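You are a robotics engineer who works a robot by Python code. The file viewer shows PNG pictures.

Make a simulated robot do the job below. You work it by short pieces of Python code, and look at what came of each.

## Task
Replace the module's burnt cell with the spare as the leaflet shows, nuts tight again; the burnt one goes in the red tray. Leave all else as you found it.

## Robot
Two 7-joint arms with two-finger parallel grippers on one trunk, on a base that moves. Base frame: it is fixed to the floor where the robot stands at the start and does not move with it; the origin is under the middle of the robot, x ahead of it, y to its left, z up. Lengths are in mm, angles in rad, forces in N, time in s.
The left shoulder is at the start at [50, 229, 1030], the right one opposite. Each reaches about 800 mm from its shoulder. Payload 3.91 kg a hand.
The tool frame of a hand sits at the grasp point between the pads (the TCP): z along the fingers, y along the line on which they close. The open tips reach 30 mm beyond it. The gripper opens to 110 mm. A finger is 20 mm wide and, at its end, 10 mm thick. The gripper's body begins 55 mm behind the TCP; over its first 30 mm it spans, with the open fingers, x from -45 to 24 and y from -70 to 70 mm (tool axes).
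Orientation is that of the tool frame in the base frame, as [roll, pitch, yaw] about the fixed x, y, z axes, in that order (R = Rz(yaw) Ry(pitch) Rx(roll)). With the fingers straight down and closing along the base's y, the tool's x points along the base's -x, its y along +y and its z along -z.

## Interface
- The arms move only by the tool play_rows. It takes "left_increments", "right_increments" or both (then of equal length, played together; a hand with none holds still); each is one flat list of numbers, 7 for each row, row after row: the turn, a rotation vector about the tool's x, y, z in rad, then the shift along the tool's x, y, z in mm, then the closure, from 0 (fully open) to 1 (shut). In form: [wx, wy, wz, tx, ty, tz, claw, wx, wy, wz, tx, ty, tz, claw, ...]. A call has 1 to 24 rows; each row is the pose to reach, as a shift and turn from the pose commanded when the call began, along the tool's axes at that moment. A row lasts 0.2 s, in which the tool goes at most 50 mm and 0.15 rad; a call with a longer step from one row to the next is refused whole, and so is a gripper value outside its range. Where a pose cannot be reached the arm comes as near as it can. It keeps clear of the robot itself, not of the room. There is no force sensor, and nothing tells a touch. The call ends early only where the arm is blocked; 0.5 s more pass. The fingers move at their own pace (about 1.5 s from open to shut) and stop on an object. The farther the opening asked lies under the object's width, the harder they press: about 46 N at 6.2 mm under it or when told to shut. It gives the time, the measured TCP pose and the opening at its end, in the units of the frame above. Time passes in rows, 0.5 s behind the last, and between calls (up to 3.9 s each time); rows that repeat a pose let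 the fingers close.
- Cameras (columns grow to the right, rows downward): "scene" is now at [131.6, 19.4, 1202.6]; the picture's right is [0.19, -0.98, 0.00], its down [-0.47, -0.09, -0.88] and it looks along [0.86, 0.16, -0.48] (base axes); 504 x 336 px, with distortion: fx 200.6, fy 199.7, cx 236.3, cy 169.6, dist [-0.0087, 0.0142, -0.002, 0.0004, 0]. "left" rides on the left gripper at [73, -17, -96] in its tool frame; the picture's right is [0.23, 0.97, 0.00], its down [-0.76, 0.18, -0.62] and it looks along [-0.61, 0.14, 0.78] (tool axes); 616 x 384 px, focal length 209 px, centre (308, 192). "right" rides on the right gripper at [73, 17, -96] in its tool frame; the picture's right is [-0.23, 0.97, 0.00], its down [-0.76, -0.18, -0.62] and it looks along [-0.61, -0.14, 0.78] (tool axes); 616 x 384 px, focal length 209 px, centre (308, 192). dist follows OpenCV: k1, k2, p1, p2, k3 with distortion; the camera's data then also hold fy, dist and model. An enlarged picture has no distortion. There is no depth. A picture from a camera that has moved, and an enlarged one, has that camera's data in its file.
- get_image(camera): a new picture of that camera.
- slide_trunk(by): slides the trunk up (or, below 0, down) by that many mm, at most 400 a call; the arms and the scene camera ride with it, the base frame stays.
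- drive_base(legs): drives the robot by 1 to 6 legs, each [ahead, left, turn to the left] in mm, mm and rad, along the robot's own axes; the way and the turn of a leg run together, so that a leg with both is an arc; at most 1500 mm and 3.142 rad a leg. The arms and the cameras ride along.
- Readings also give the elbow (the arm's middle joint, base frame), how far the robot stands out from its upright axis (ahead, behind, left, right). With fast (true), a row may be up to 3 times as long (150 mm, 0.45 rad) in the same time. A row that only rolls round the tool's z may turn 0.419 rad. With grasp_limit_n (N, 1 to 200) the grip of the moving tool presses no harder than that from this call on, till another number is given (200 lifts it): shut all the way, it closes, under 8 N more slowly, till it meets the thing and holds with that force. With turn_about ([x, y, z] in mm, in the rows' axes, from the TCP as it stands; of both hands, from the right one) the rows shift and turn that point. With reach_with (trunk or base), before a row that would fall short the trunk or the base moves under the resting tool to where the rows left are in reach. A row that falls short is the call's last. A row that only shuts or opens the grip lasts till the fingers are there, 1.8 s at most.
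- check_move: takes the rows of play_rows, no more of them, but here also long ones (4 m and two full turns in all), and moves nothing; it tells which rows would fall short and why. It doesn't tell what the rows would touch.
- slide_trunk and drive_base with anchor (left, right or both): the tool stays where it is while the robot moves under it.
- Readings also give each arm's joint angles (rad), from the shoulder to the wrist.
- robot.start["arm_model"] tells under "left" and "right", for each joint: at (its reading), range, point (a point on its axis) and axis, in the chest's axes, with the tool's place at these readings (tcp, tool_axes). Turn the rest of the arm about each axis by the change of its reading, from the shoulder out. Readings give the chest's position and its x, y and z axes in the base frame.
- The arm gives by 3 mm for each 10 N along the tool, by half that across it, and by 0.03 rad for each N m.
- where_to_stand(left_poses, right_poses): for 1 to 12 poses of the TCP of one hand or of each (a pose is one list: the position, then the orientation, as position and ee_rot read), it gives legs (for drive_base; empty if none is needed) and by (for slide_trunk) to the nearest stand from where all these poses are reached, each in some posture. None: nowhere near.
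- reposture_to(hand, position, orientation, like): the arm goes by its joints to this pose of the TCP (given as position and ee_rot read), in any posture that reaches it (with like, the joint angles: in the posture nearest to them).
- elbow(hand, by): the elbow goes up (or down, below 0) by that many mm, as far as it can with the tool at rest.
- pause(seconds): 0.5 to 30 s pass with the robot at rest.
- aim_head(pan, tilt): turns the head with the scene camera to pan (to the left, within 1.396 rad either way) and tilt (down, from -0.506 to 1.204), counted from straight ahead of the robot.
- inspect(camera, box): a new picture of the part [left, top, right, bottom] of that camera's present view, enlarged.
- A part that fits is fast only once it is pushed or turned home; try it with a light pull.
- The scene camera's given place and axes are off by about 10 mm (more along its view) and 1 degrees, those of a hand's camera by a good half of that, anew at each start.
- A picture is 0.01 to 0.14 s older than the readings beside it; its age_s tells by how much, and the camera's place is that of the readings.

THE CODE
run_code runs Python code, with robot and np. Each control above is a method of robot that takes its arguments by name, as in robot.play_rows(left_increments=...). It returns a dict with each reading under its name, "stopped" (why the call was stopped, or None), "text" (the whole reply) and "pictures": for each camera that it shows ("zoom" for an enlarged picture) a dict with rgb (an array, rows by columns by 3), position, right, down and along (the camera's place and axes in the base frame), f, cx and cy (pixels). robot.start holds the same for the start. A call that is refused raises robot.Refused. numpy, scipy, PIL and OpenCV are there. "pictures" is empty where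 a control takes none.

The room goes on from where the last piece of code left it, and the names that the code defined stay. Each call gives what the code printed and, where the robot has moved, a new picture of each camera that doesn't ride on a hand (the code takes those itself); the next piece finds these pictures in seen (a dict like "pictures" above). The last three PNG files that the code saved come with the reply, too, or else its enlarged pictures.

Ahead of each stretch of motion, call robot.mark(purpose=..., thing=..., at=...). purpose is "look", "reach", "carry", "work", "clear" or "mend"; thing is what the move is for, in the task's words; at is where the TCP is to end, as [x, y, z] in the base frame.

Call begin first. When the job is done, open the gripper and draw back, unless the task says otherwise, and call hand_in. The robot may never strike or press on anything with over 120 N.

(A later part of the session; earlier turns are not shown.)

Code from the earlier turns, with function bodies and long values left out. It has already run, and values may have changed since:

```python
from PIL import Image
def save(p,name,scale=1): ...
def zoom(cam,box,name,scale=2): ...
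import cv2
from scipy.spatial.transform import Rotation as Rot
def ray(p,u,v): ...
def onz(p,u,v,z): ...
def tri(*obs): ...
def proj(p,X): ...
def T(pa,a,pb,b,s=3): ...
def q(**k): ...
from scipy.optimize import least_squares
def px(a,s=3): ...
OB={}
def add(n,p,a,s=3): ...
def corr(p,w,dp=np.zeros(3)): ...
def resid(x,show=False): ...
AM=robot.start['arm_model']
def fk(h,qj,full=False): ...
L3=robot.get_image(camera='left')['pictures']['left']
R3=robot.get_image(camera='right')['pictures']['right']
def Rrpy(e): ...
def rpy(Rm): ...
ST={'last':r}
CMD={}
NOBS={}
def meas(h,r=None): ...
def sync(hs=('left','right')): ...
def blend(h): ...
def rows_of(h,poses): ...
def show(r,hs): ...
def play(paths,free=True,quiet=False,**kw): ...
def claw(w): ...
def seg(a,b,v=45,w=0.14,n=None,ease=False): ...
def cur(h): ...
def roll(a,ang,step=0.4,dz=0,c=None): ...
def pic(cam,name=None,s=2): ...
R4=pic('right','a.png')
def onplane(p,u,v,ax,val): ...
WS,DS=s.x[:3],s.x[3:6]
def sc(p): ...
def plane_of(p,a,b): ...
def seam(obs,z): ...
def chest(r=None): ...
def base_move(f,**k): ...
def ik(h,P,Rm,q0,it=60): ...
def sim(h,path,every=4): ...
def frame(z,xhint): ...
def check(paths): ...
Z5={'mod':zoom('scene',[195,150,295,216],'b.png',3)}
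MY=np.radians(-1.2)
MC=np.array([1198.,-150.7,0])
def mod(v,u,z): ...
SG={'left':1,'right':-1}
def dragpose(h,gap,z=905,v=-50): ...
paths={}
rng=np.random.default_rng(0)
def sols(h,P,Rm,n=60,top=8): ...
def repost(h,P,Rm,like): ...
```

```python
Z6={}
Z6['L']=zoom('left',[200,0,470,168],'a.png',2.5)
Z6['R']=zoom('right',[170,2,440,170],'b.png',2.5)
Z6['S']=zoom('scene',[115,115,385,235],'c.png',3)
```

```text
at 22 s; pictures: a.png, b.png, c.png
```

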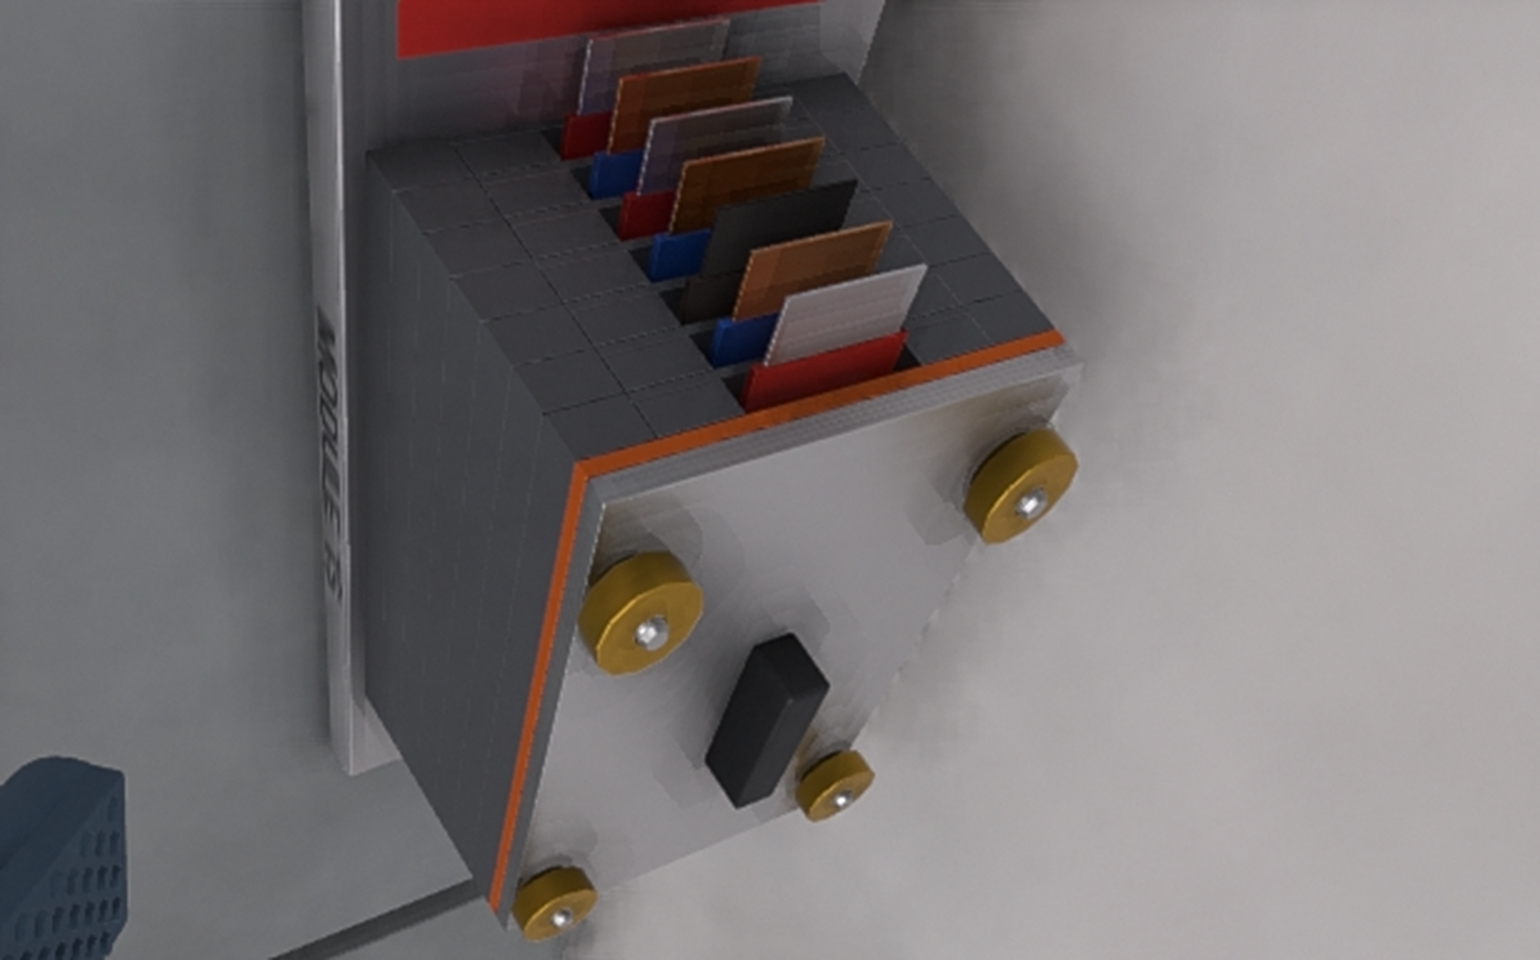

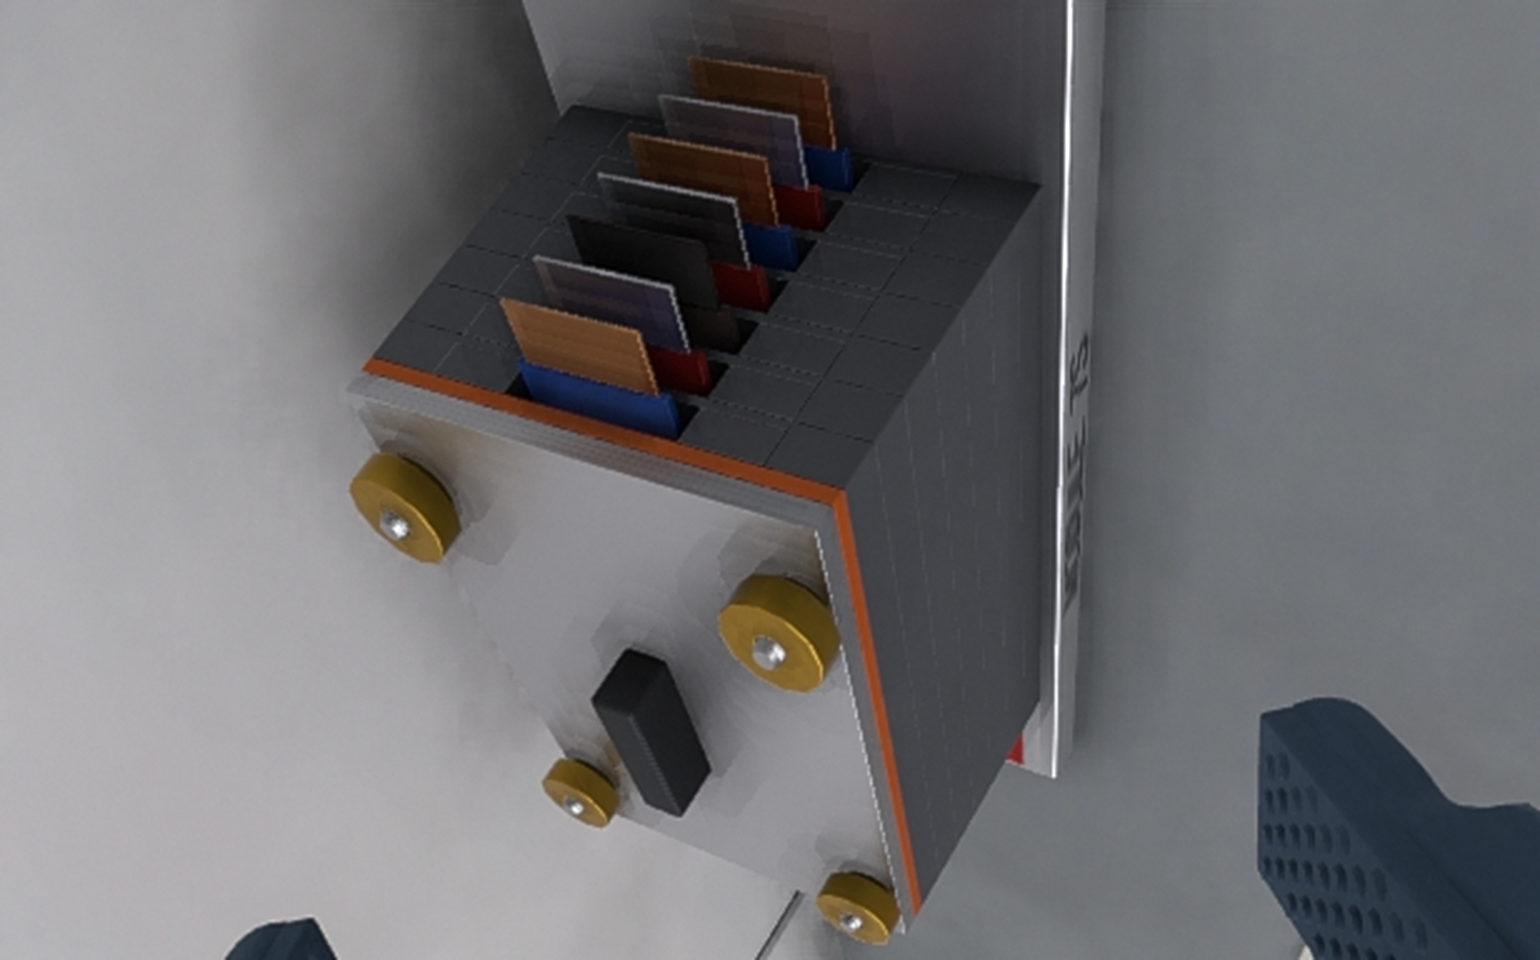

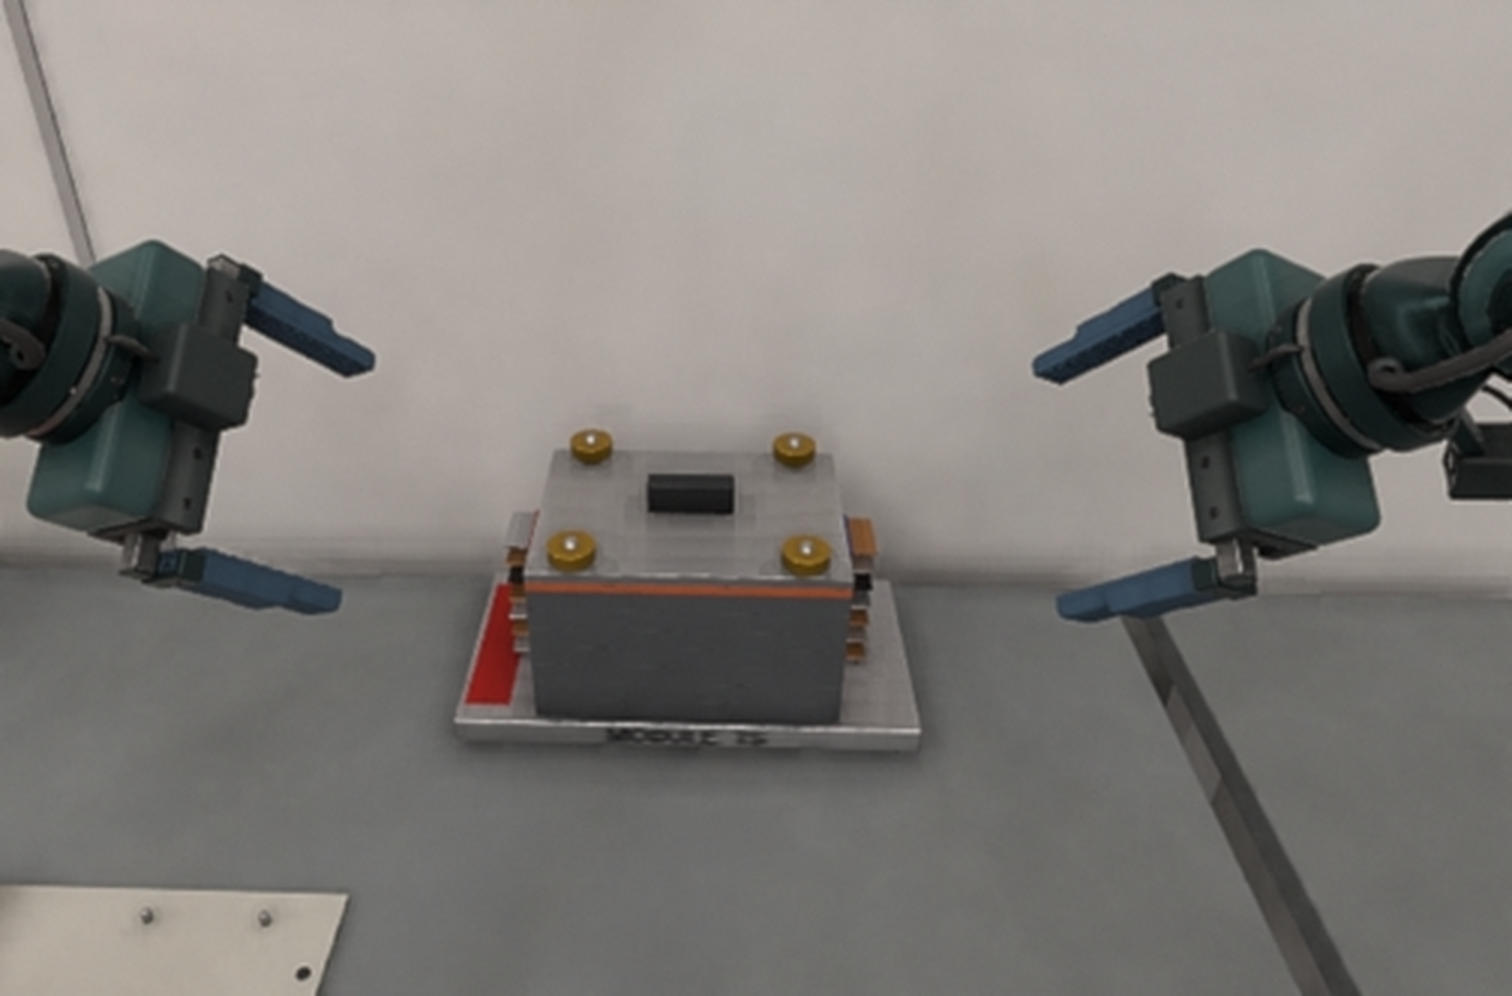

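```python
Z6['L2']=zoom('left',[280,15,390,88],'a.png',2.5)
Z6['R2']=zoom('right',[228,20,338,92],'b.png',2.5)
Z6['Rs']=zoom('right',[490,85,616,200],'c.png',2)
```

```text
at 22 s; pictures: a.png, b.png, c.png
```

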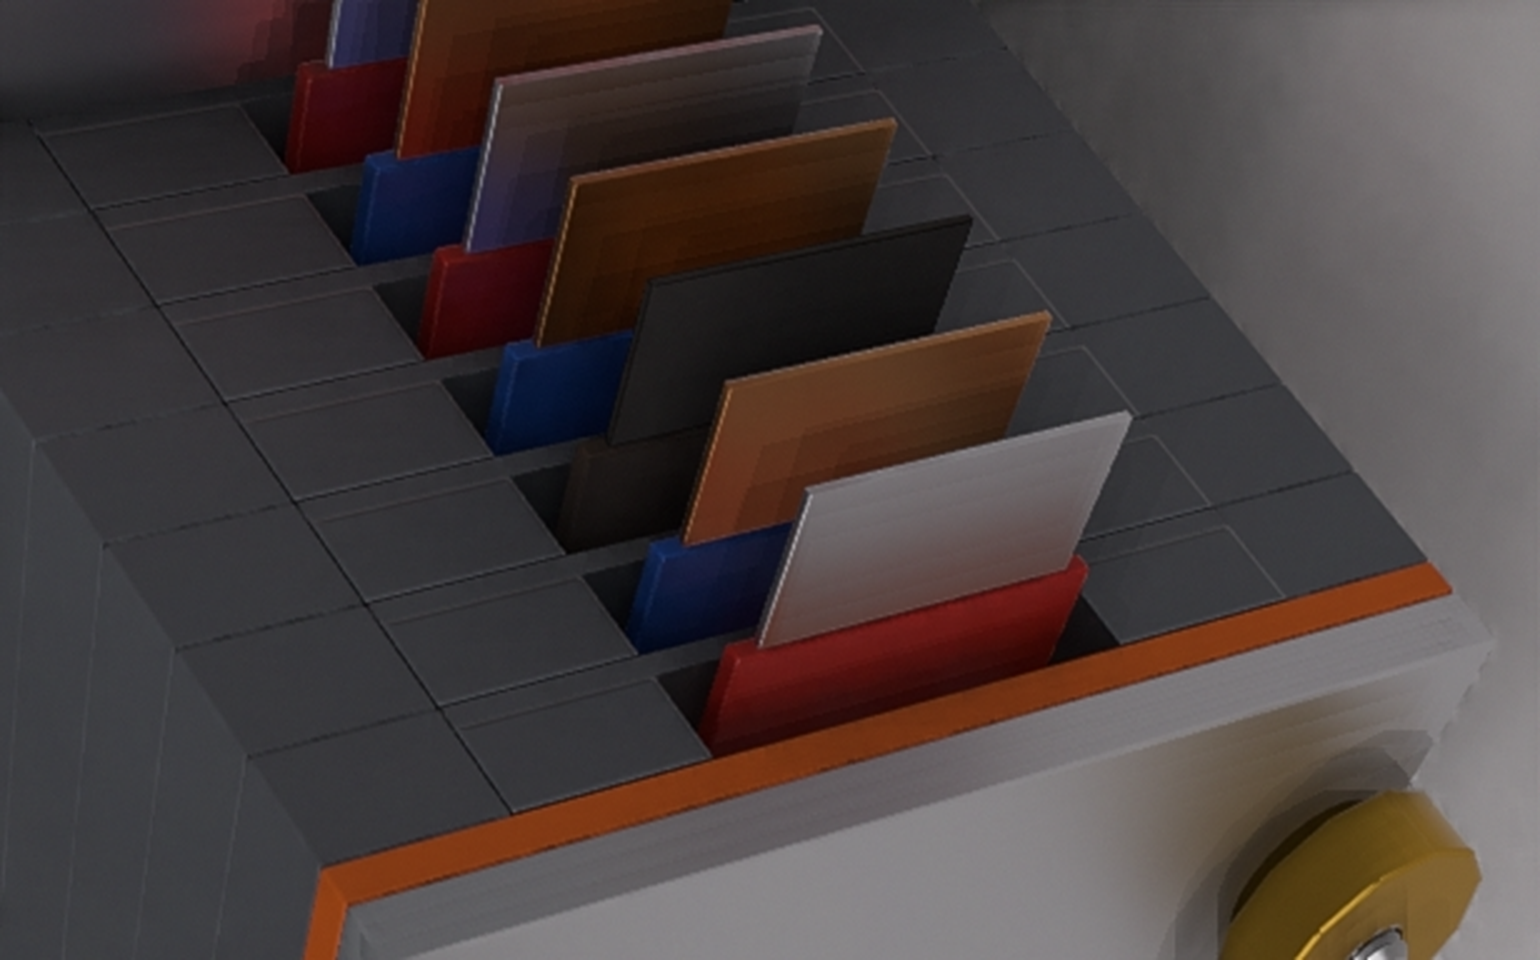

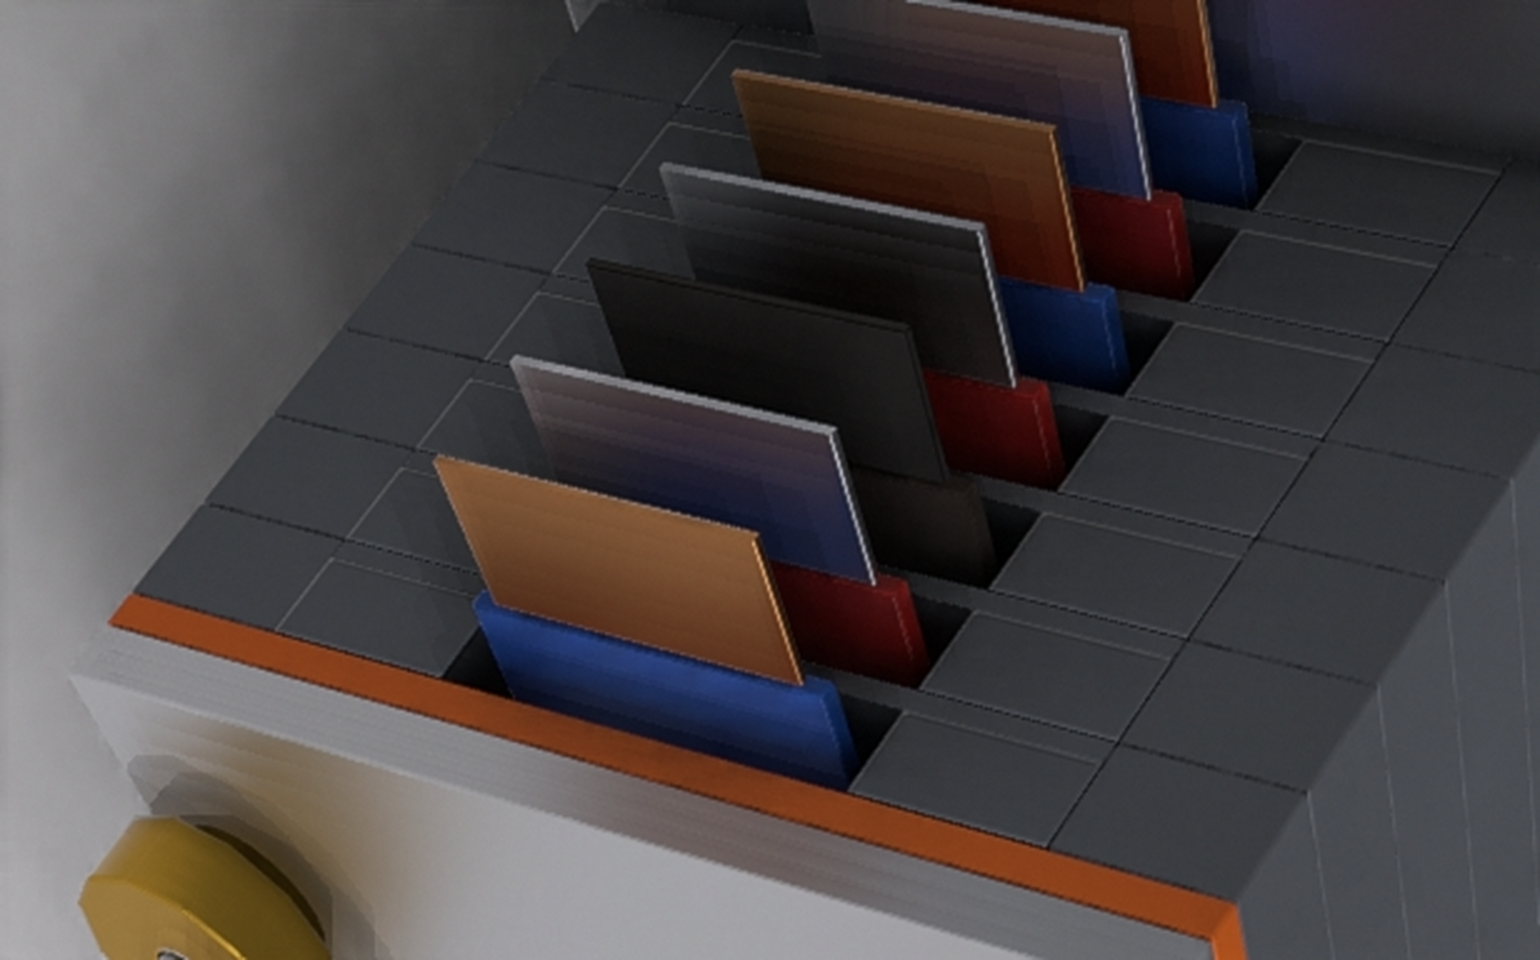

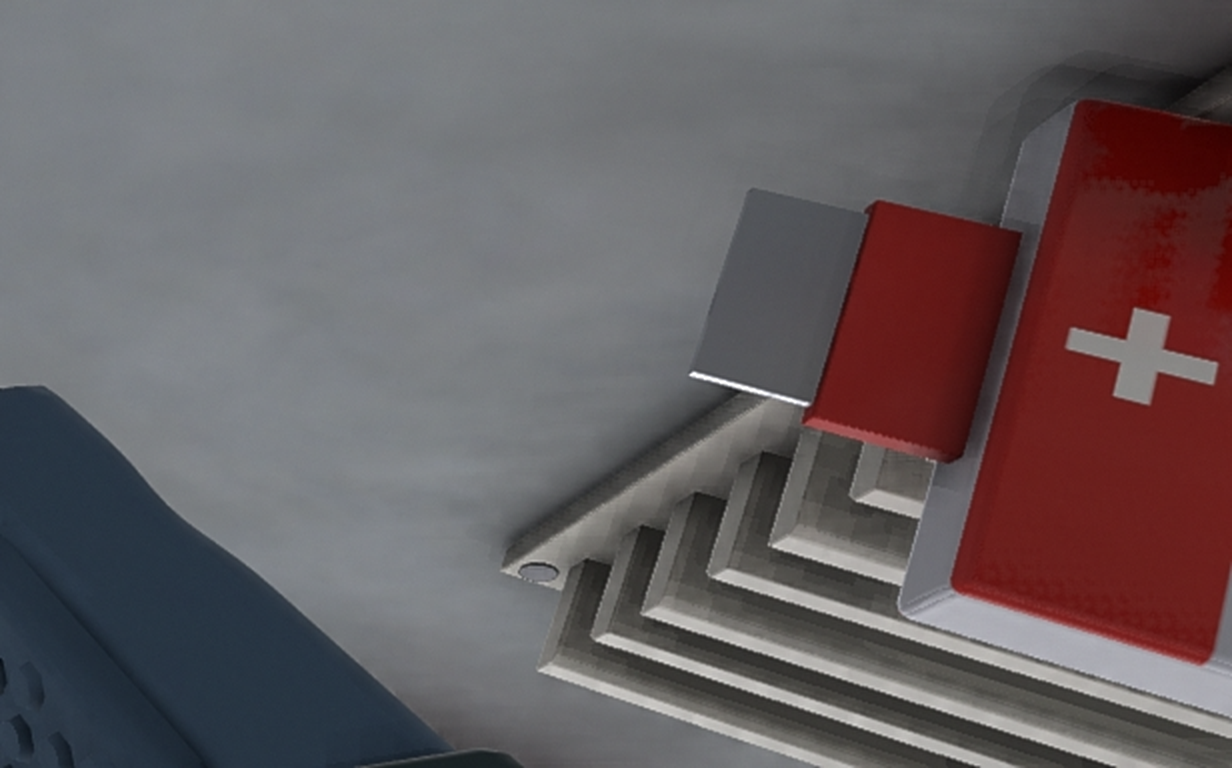

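```python
ZF={}
ZF['L1']=zoom('left',[170,115,270,178],'a.png',2)
ZF['L2']=zoom('left',[340,150,440,213],'b.png',2)
def mark(p,X,name,s=2,col=(0,255,0)):
    im=np.array(Image.fromarray(p['rgb']).resize((int(p['rgb'].shape[1]*s),int(p['rgb'].shape[0]*s)),Image.LANCZOS))
    for u,v in proj(p,X): cv2.drawMarker(im,(int(round((u+.5)*s-.5)),int(round((v+.5)*s-.5))),col,cv2.MARKER_CROSS,10,1)
    Image.fromarray(im).save(name)
P,Rm=meas('left')
tips=np.array([P+Rm@[x,y,z] for x in(-10,10) for y in(-65,-55,55,65) for z in(30,0)])
mark(ZF['L1'],tips,'a.png');mark(ZF['L2'],tips,'b.png')
ZF['R']=robot.inspect(camera='right',box=[180,100,460,230])['pictures']['zoom']
P,Rm=meas('right')
mark(ZF['R'],np.array([P+Rm@[x,y,z] for x in(-10,10) for y in(-65,-55,55,65) for z in(30,0)]),'c.png',2.5)
```

```text
at 22 s; pictures: a.png, b.png, c.png
```

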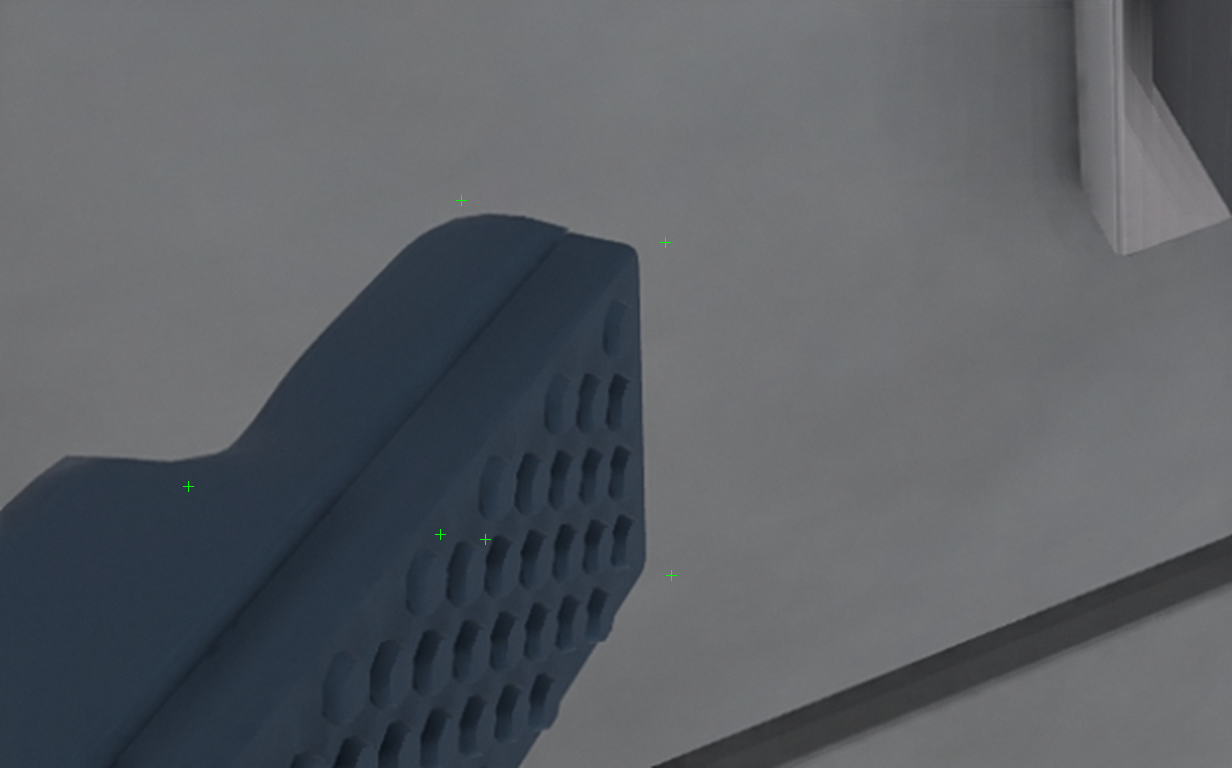

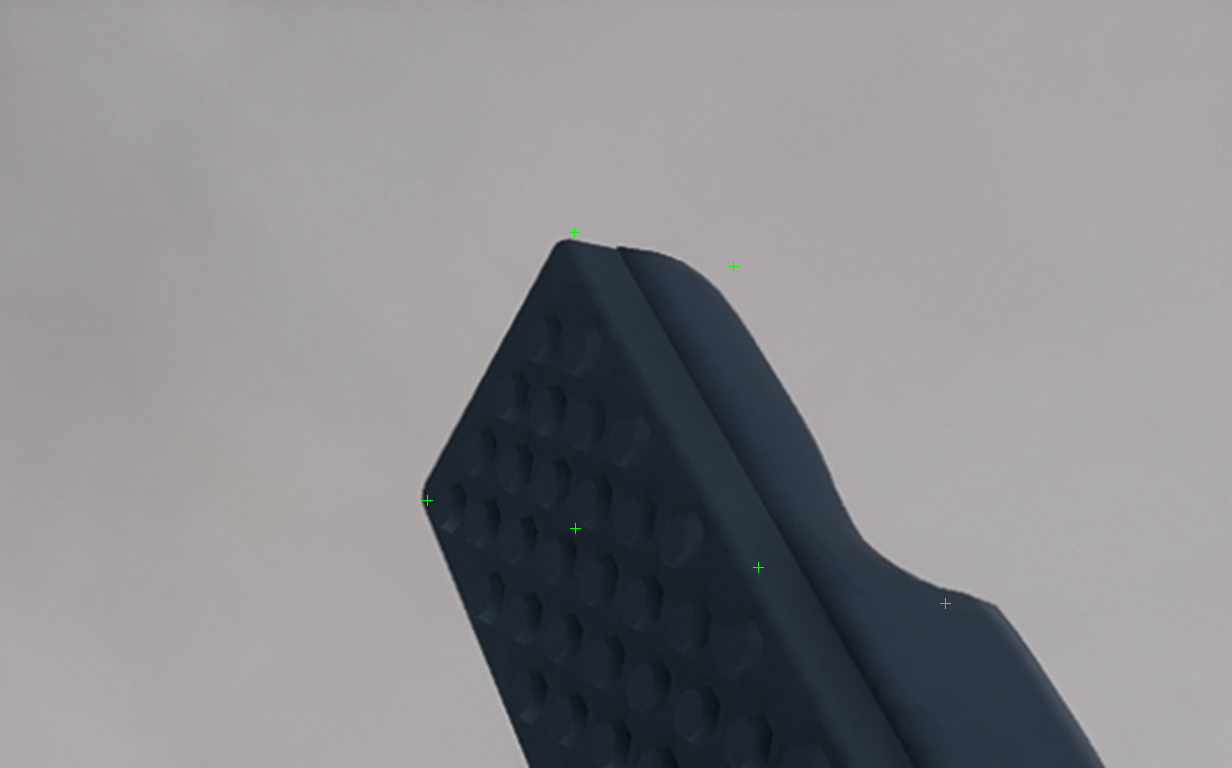

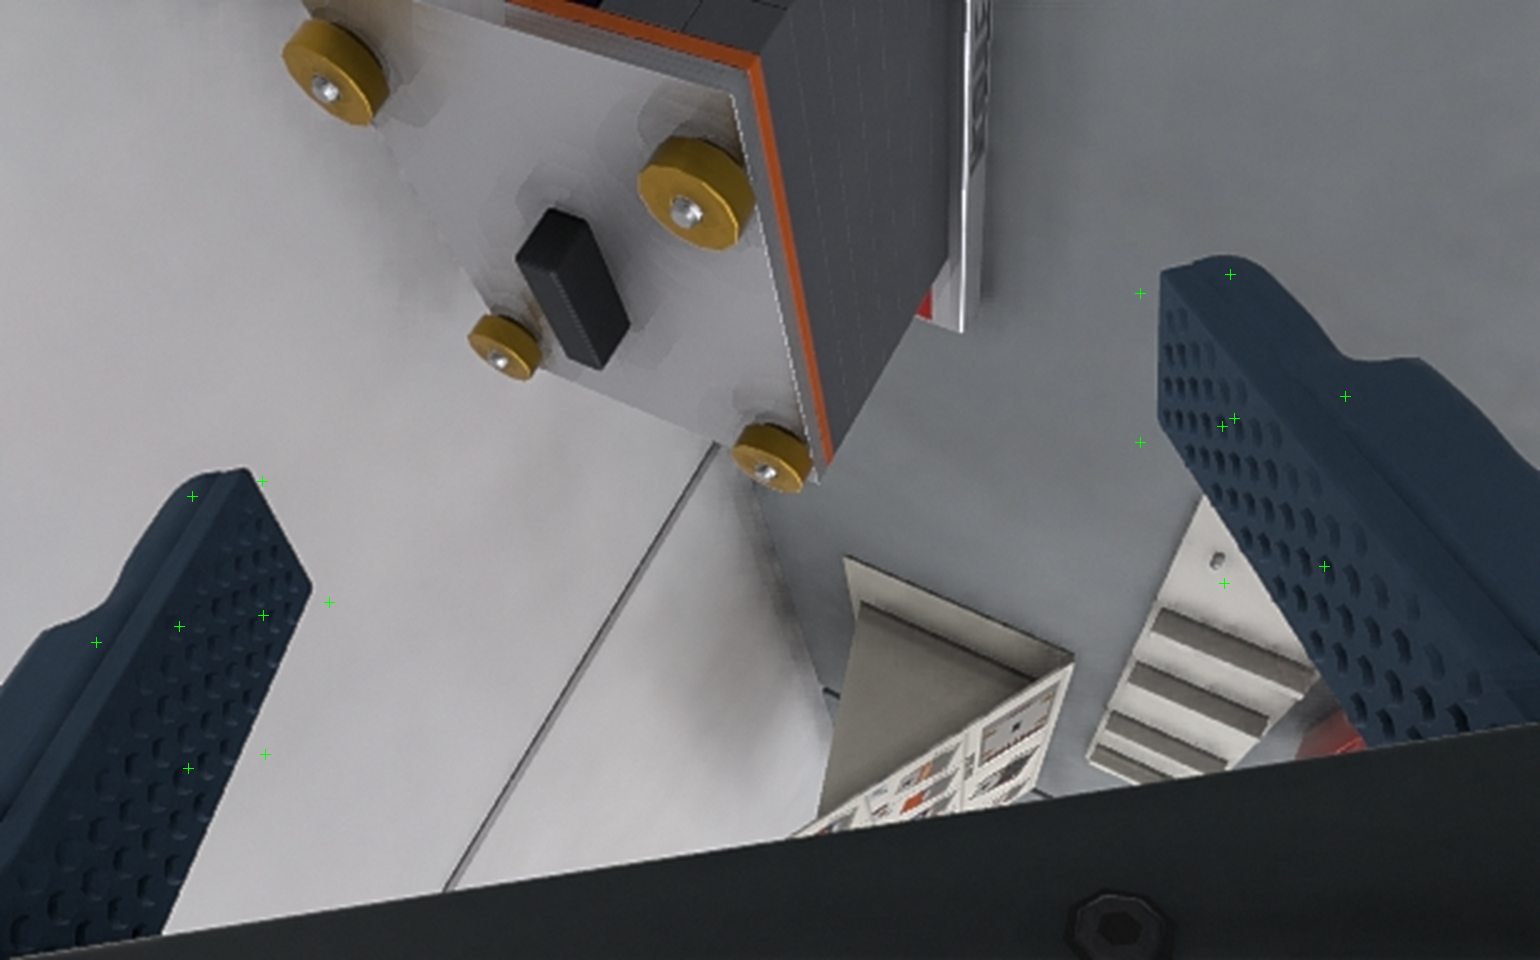

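```python
from scipy.sparse import lil_matrix
CAL={'scene':np.r_[WS,DS],'left':np.zeros(6),'right':np.zeros(6)}
OBS=[]   # (point name, cam, pic, u, v, sigma)
KN={}    # known points
def ob(n,cam,p,a,s,sig=0.8): OBS.append((n,cam,p)+px(a,s)+(sig,))
for k,obs in OB.items():
    for p,u,v in obs: OBS.append((k,'scene',p,u,v,0.8))
for k,a in dict(rodBL=(386,214),rodBR=(933,223),rodFL=(332,493),rodFR=(966,505),plBL=(289,242),plBR=(1032,255),plFL=(205,574),plFR=(1091,592),orFL=(209,620),orFR=(1087,639),stackFLbot=(238,953),stackFRbot=(1053,971),tabL=(151,501),tabR=(1156,521),tabLb=(177,410),tabRb=(1137,429),redFL=(49,925),baseFLtop=(25,971)).items(): ob(k,'scene',Z5['mod'],a,3)
for k,a in dict(orFL=(578,462),orBL=(1056,331),orFR=(489,905),stackFLbot=(366,151),tabL=(786,297),tabLb=(927,265),baseFRtop=(352,774),plFL=(605,503),plBL=(1082,366),rodFL=(652,633),rodBL=(1031,504),rodFR=(562,917),rodBR=(842,799)).items(): ob(k,'left',Z6['L'],a,2.5,1.5 if k[:2] in('ro','pl') else .8)
for k,a in dict(orFR=(844,490),orBR=(373,359),orFL=(920,910),stackFRbot=(1041,185),tabR=(640,331),tabRb=(501,298),baseFLtop=(1055,778),plFR=(817,531),plBR=(346,391),redFL=(1021,764),rodFR=(767,653),rodBR=(395,525),rodFL=(851,923),rodBL=(574,806)).items(): ob(k,'right',Z6['R'],a,2.5,1.5 if k[:2] in('ro','pl') else .8)
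ob('rackScrFR','left',L3,(321,36),2,.6);ob('rackScrFR','right',R3,(700,75),2,.6);ob('rackScrFR','right',R4,(523,135),2,.6)
ob('scrR','left',L3,(590,316),2,.6);ob('scrR','right',R3,(975,244),2,.6)
ob('boardBR','left',L3,(579,341),2,.6);ob('boardBR','right',R3,(956,279),2,.6);ob('boardFR','left',L3,(592,286),2,.6);ob('boardFR','right',R3,(975,207),2,.6)
ob('boardFL','left',L3,(926,364),2,.6)
ob('cellTabTop','right',R4,(424,183),2,1.)
FING=[] # cam, pic, tool pose, point in tool, u,v
for p,a,X,s_,h in [(ZF['L1'],(638,245),(10,-55,30),2,'left'),(ZF['L1'],(647,568),(-10,-55,30),2,'left'),(ZF['L2'],(560,236),(10,55,30),2,'left'),(ZF['L2'],(420,494),(-10,55,30),2,'left'),
   (ZF['R'],(247,467),(10,-55,30),2.5,'right'),(ZF['R'],(314,587),(-10,-55,30),2.5,'right'),(ZF['R'],(1161,271),(10,55,30),2.5,'right'),(ZF['R'],(1158,421),(-10,55,30),2.5,'right')]:
    P,Rm=meas(h);FING.append((h,p,P+Rm@np.array(X,float))+px(a,s_))
def cc(cam,p): return corr(p,CAL[cam][:3],CAL[cam][3:])
def BA(verbose=True):
    cams=['scene','left','right'];names=sorted({o[0] for o in OBS if sum(o2[0]==o[0] for o2 in OBS)>1})
    obs=[o for o in OBS if o[0] in names]
    key=lambda o:(o[1],)+tuple(np.round(o[2]['position'],1))
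    groups=sorted({key(o) for o in obs});gi={g:i for i,g in enumerate(groups)};ni={n:i for i,n in enumerate(names)}
    X0=np.array([tri(*[(cc(o[1],o[2]),o[3],o[4]) for o in obs if o[0]==n])[0] for n in names])
    G=len(groups);x0=np.r_[np.concatenate([CAL[c] for c in cams]),np.zeros(6*G),X0.ravel()]
    ci=np.array([cams.index(o[1]) for o in obs]);g_=np.array([gi[key(o)] for o in obs]);n_=np.array([ni[o[0]] for o in obs])
    Rs=np.array([np.c_[o[2]['right'],o[2]['down'],o[2]['along']] for o in obs]);Ps=np.array([o[2]['position'] for o in obs])
    K=np.array([[o[2]['f'],o[2]['cx'],o[2]['cy']] for o in obs]);UV=np.array([o[3:5] for o in obs]);SIG=np.array([o[5] for o in obs])
    gs=np.array([[.001]*3+[.7]*3 if g[0]=='scene' else [.002]*3+[.8]*3 for g in groups])
    cs=np.array([[.012]*3+[7]*3,[.007]*3+[4]*3,[.007]*3+[4]*3])
    def f(x):
        C=x[:18].reshape(3,6);Gp=x[18:18+6*G].reshape(G,6);X=x[18+6*G:].reshape(-1,3)
        w=C[ci,:3]+Gp[g_,:3];d=C[ci,3:]+Gp[g_,3:]
        Y=np.einsum('nji,nj->ni',Rs,X[n_]-Ps)-d;Y=Rot.from_rotvec(w).apply(Y,inverse=True)
        e=(K[:,:1]*Y[:,:2]/Y[:,2:]+K[:,1:]-UV)/SIG[:,None]
        ef=[]
        for h,p,Xf,u,v in FING:
            c=C[cams.index(h)];ef+=list((proj(corr(p,c[:3],c[3:]),Xf)[0]-[u,v])/(p['f']/150*0.35))
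        return np.r_[e.ravel(),ef,(C/cs).ravel(),(Gp/gs).ravel()]
    s_=least_squares(f,x0,x_scale='jac',loss='soft_l1',max_nfev=40)
    for i,c in enumerate(cams): CAL[c]=s_.x[6*i:6*i+6]
    X=s_.x[18+6*G:].reshape(-1,3)
    if verbose:
        for c in cams: print(c,np.degrees(CAL[c][:3]).round(2).tolist(),CAL[c][3:])
        e=s_.fun[:2*len(obs)].reshape(-1,2);print('rms',np.sqrt(np.mean(e**2)),'fing',s_.fun[2*len(obs):2*len(obs)+2*len(FING)])
        for o,e_ in zip(obs,e):
            if np.abs(e_).max()>2.5: print('out',o[0],o[1],e_)
    return dict(zip(names,X))
M2=BA()
for k,v in M2.items():print(k,v)
```

```text
scene [0.08, -0.2, -0.33] [-4.9 -1.3  7.6]
left [0.3, 0.18, 0.15] [0.4 0.7 0.8]
right [-0.21, 0.44, 0.07] [-1.4  0.9  5.1]
rms 0.34589227794649297 fing [ 0.5 -0.6  0.2  1.4  0.1 -1.  -0.9  1.   0.1 -0.9  1.1  1.2 -0.4 -1.3 -0.4  1.1]
baseFLbot [1120.7    3.4  863.9]
baseFLtop [1122.2    3.7  879.4]
baseFRtop [1118.4 -293.8  878.7]
boardBR [1000.7   43.   865. ]
boardFL [913.3 623.3 863.6]
boardFR [903.9  44.7 862.9]
cellFarTopL [ 842.1 -195.2  967.2]
cellNearBotL [ 674.  -191.8  870. ]
cellNearTopL [ 673.7 -191.2  967.8]
cellTabBot [ 638.3 -195.5  899.2]
cellTabTop [ 638.  -195.5  938.3]
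finRfar [ 816.  -279.9  900.6]
finRnear [ 696.6 -278.1  900.8]
orFL [1127.6  -47.3  981.6]
orFR [1123.8 -242.7  981.5]
peg1 [984.8 148.2 871.2]
peg2 [983.1  83.1 871.4]
peg3 [924.8 149.1 870.8]
peg4 [923.7  84.2 871.1]
plBL [1272.3  -50.2  994. ]
plBR [1268.2 -244.8  994.2]
plFL [1127.9  -47.3  993.8]
plFR [1124.2 -242.4  993.9]
rackFRtop [ 686.1 -288.1  869.1]
rackScrFR [ 692.5 -283.   869.4]
rail1 [918.2 564.1 880.5]
rail1b [1006.9  562.5  881.3]
rail2 [916.5 464.4 880.2]
rail3b [1002.4  343.   882. ]
rail4b [1000.9  243.2  881.6]
redBL [1266.2   -2.   879.7]
redFL [1136.8    0.1  880.6]
rodBL [1260.7  -77.4 1009.6]
rodBR [1258.3 -217.2 1009.5]
rodFL [1137.5  -75.1 1009.5]
rodFR [1135.4 -214.9 1009.2]
scrL [962.6 612.8 865.1]
scrR [952.3  53.8 865.1]
stackFLbot [1127.9  -47.6  880. ]
stackFRbot [1123.9 -242.8  880.9]
tabL [1180.8  -26.1  975.2]
tabLb [1220.7  -26.8  975.5]
tabR [1176.1 -265.8  975.3]
tabRb [1215.8 -266.5  975.5]
trayBL [887.  353.6 899.2]
trayBR [870.9  70.7 898.8]
trayFL [733.4 362.9 899.8]
trayFR [715.5  79.7 899.6]
at 22 s; pictures: none, as the robot has not moved
```

```python
MC=np.array([1198.,-146.3,0]);MY=np.radians(-1.1);MC0=MC.copy();MY0=MY
TZ=863.5
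def spline(pts,v=40,w=0.13,n=None,ease=True):
    """smooth path through poses (P,R,claw)"""
    from scipy.interpolate import PchipInterpolator
    from scipy.spatial.transform import Slerp
    P=np.array([p[0] for p in pts],float);Rr=Rot.from_matrix([p[1] for p in pts]);C=np.array([p[2] for p in pts])
    d=np.maximum(np.linalg.norm(np.diff(P,axis=0),axis=1)/v,(Rr[:-1].inv()*Rr[1:]).magnitude()/w);d=np.maximum(d,1e-3)
    t=np.r_[0,np.cumsum(d)];fP=PchipInterpolator(t,P);fR=Slerp(t,Rr)
    n0=n or max(1,int(np.ceil(t[-1])))
    while True:
        s_=np.arange(0,n0+1)/n0
        if ease: s_=0.4*s_+0.6*s_*s_*(3-2*s_)
        tt=np.clip(s_*t[-1],0,t[-1]);Q=fP(tt);Rq=fR(tt)
        if np.linalg.norm(np.diff(Q,axis=0),axis=1).max()<=min(v*1.15,49) and (Rq[:-1].inv()*Rq[1:]).magnitude().max()<=min(w*1.1,0.147):break
        n0+=1
    return [(Q[i],Rq[i].as_matrix(),float(np.interp(tt[i],t,C))) for i in range(1,n0+1)]
def both(f,**k):
    ps={h:spline([cur(h)]+f(h),**k) for h in SG};n=max(len(v) for v in ps.values());k['n']=n
    return {h:spline([cur(h)]+f(h),**k) for h in SG}
paths=both(lambda h:[dragpose(h,30,z=960,v=-60),dragpose(h,10,z=903)],v=30)
check(paths)
robot.mark(purpose='reach',thing='module',at=[float(v) for v in paths['right'][-1][0]])
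r=play(paths)
pic('left','a.png');pic('right','b.png');zoom('scene',[165,140,315,230],'c.png',3);
```

```text
every row is in reach
left t 24.2 pos [1138.8  -12.6  919.2] err [ 0.9  0.8 -0.5] rerr [-2.  2.  5.] open 0.0 q [1.23, 0.44, -1.53, 0.89, -1.29, 0.56, 1.54]
right t 24.2 pos [1134.1 -277.3  920.8] err [ 1.2 -0.5  1.1] rerr [ 2.  2. -0.] open 0.0 q [1.25, 0.47, -1.58, 0.98, -1.4, 0.51, 1.73]
at 24 s; pictures: scene, a.png, b.png, c.png
```

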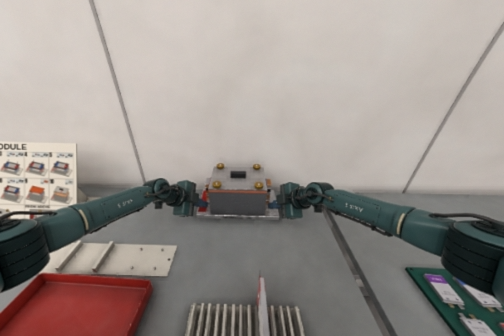

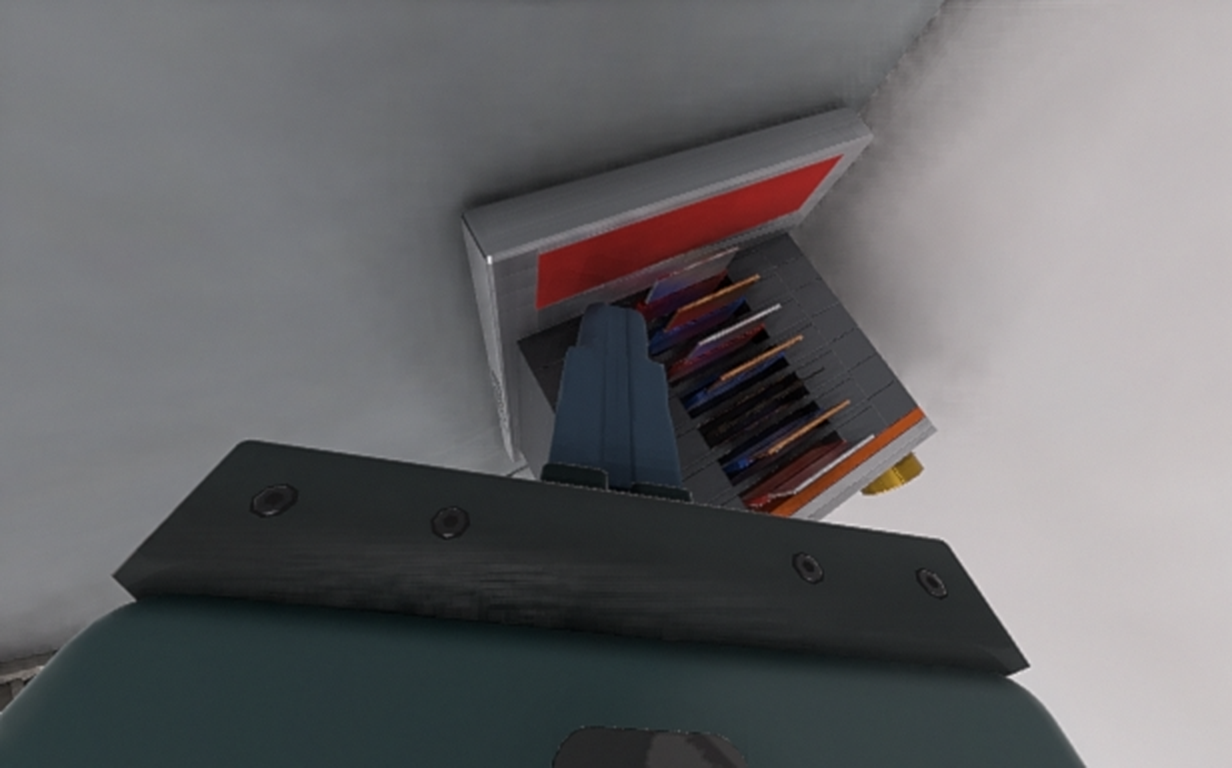

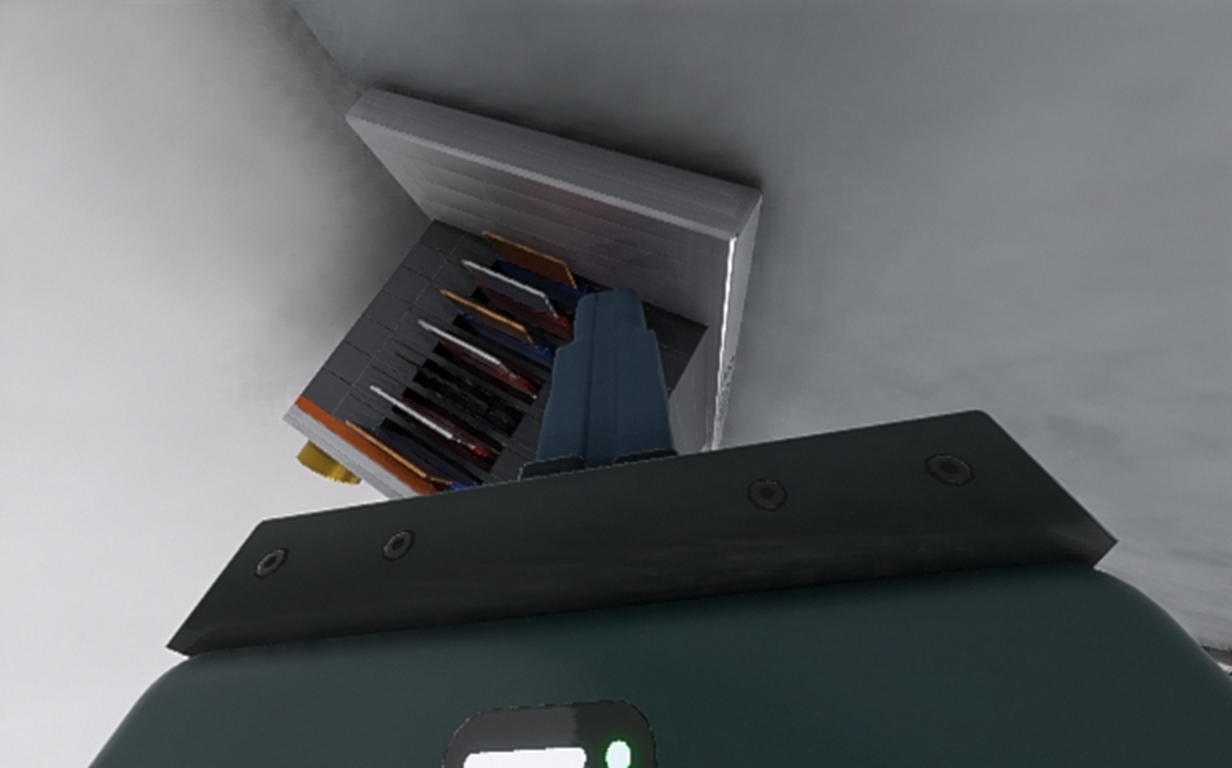

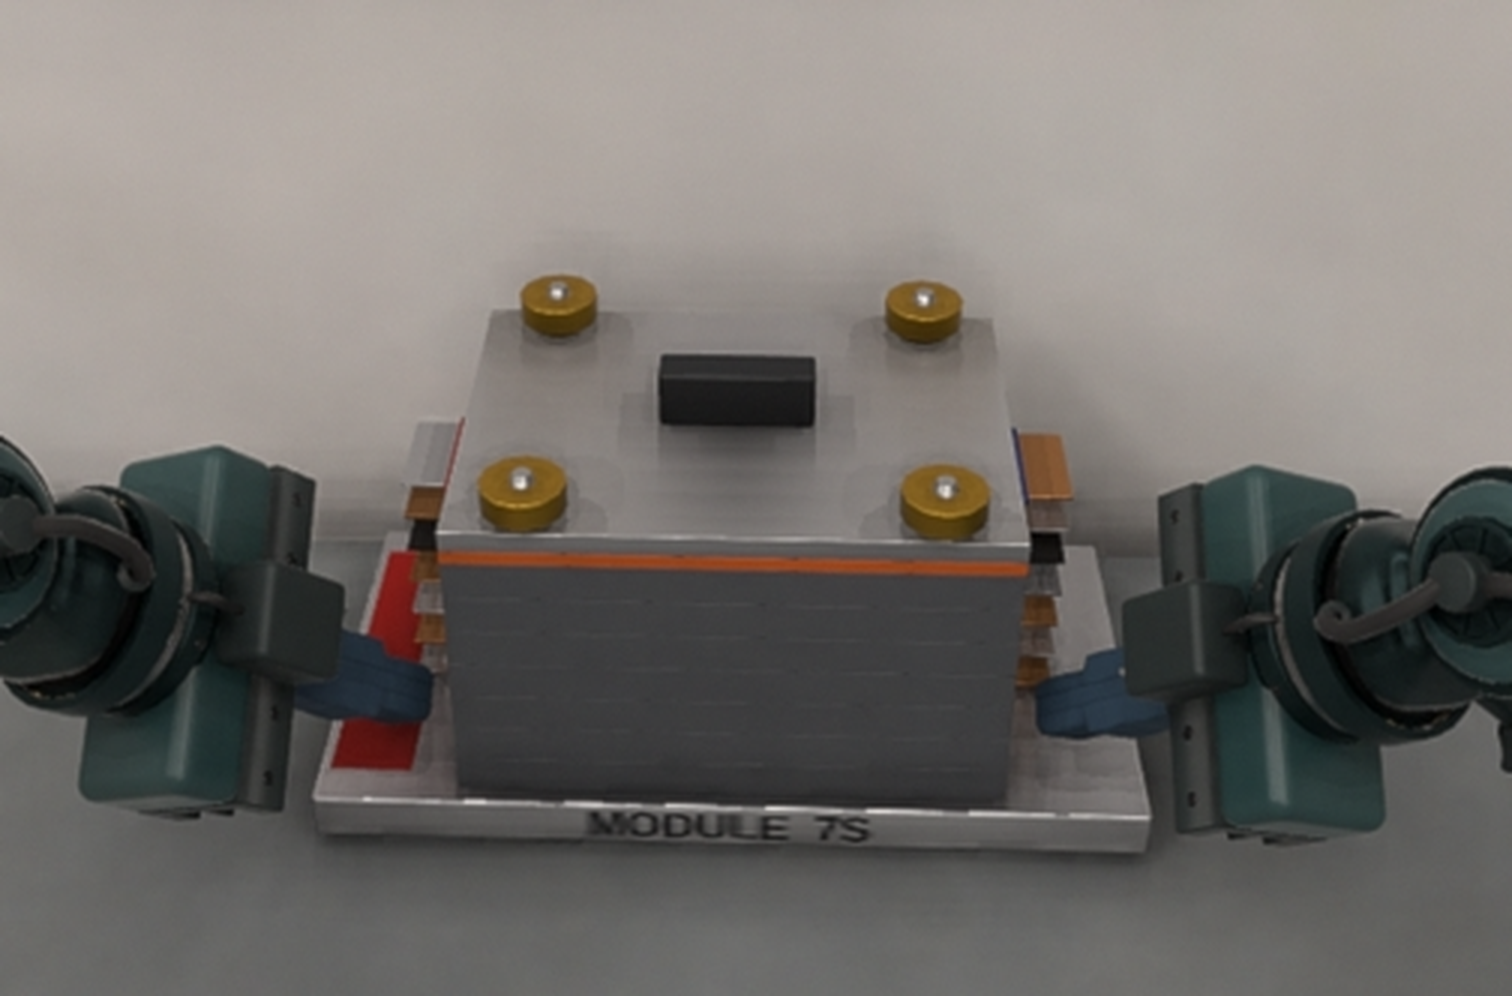

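```python
Z7={'L':robot.inspect(camera='left',box=[220,40,480,262])['pictures']['zoom'],'R':robot.inspect(camera='right',box=[130,35,390,255])['pictures']['zoom']}
robot.mark(purpose='work',thing='module',at=[float(v) for v in dragpose('right',-7,z=903,v=-65)[0]])
r=play({h:seg(cur(h),dragpose(h,-7,z=903),n=4) for h in SG},free=False)
r=play({h:seg(cur(h),dragpose(h,-7,z=903,v=-65),n=4) for h in SG},free=False)
p=zoom('scene',[165,140,315,230],'c.png',3)
mark(cc('scene',p),[M2[k] for k in('plFL','plFR','plBL','plBR','baseFLtop','baseFRtop')],'c.png',3)
```

```text
left t 25.3 pos [1138.8  -23.4  918.7] err [ 1.2  7.  -1. ] rerr [ 9. -6.  6.] open 0.0 q [1.24, 0.43, -1.56, 0.9, -1.33, 0.54, 1.6]
right t 25.3 pos [1134.6 -265.3  919.2] err [ 1.4 -5.5 -0.5] rerr [-7.  3. -8.] open 0.0 q [1.26, 0.44, -1.61, 0.98, -1.44, 0.49, 1.8]
left t 26.6 pos [1124.2  -24.4  919.9] err [1.6 5.7 0.2] rerr [12. -4.  8.] open 0.0 q [1.26, 0.48, -1.62, 1.02, -1.39, 0.5, 1.71]
right t 26.6 pos [1118.9 -265.6  917.7] err [ 0.7 -6.1 -2. ] rerr [-10.   5. -10.] open 0.0 q [1.28, 0.49, -1.66, 1.08, -1.52, 0.46, 1.92]
at 27 s; pictures: scene, c.png
```

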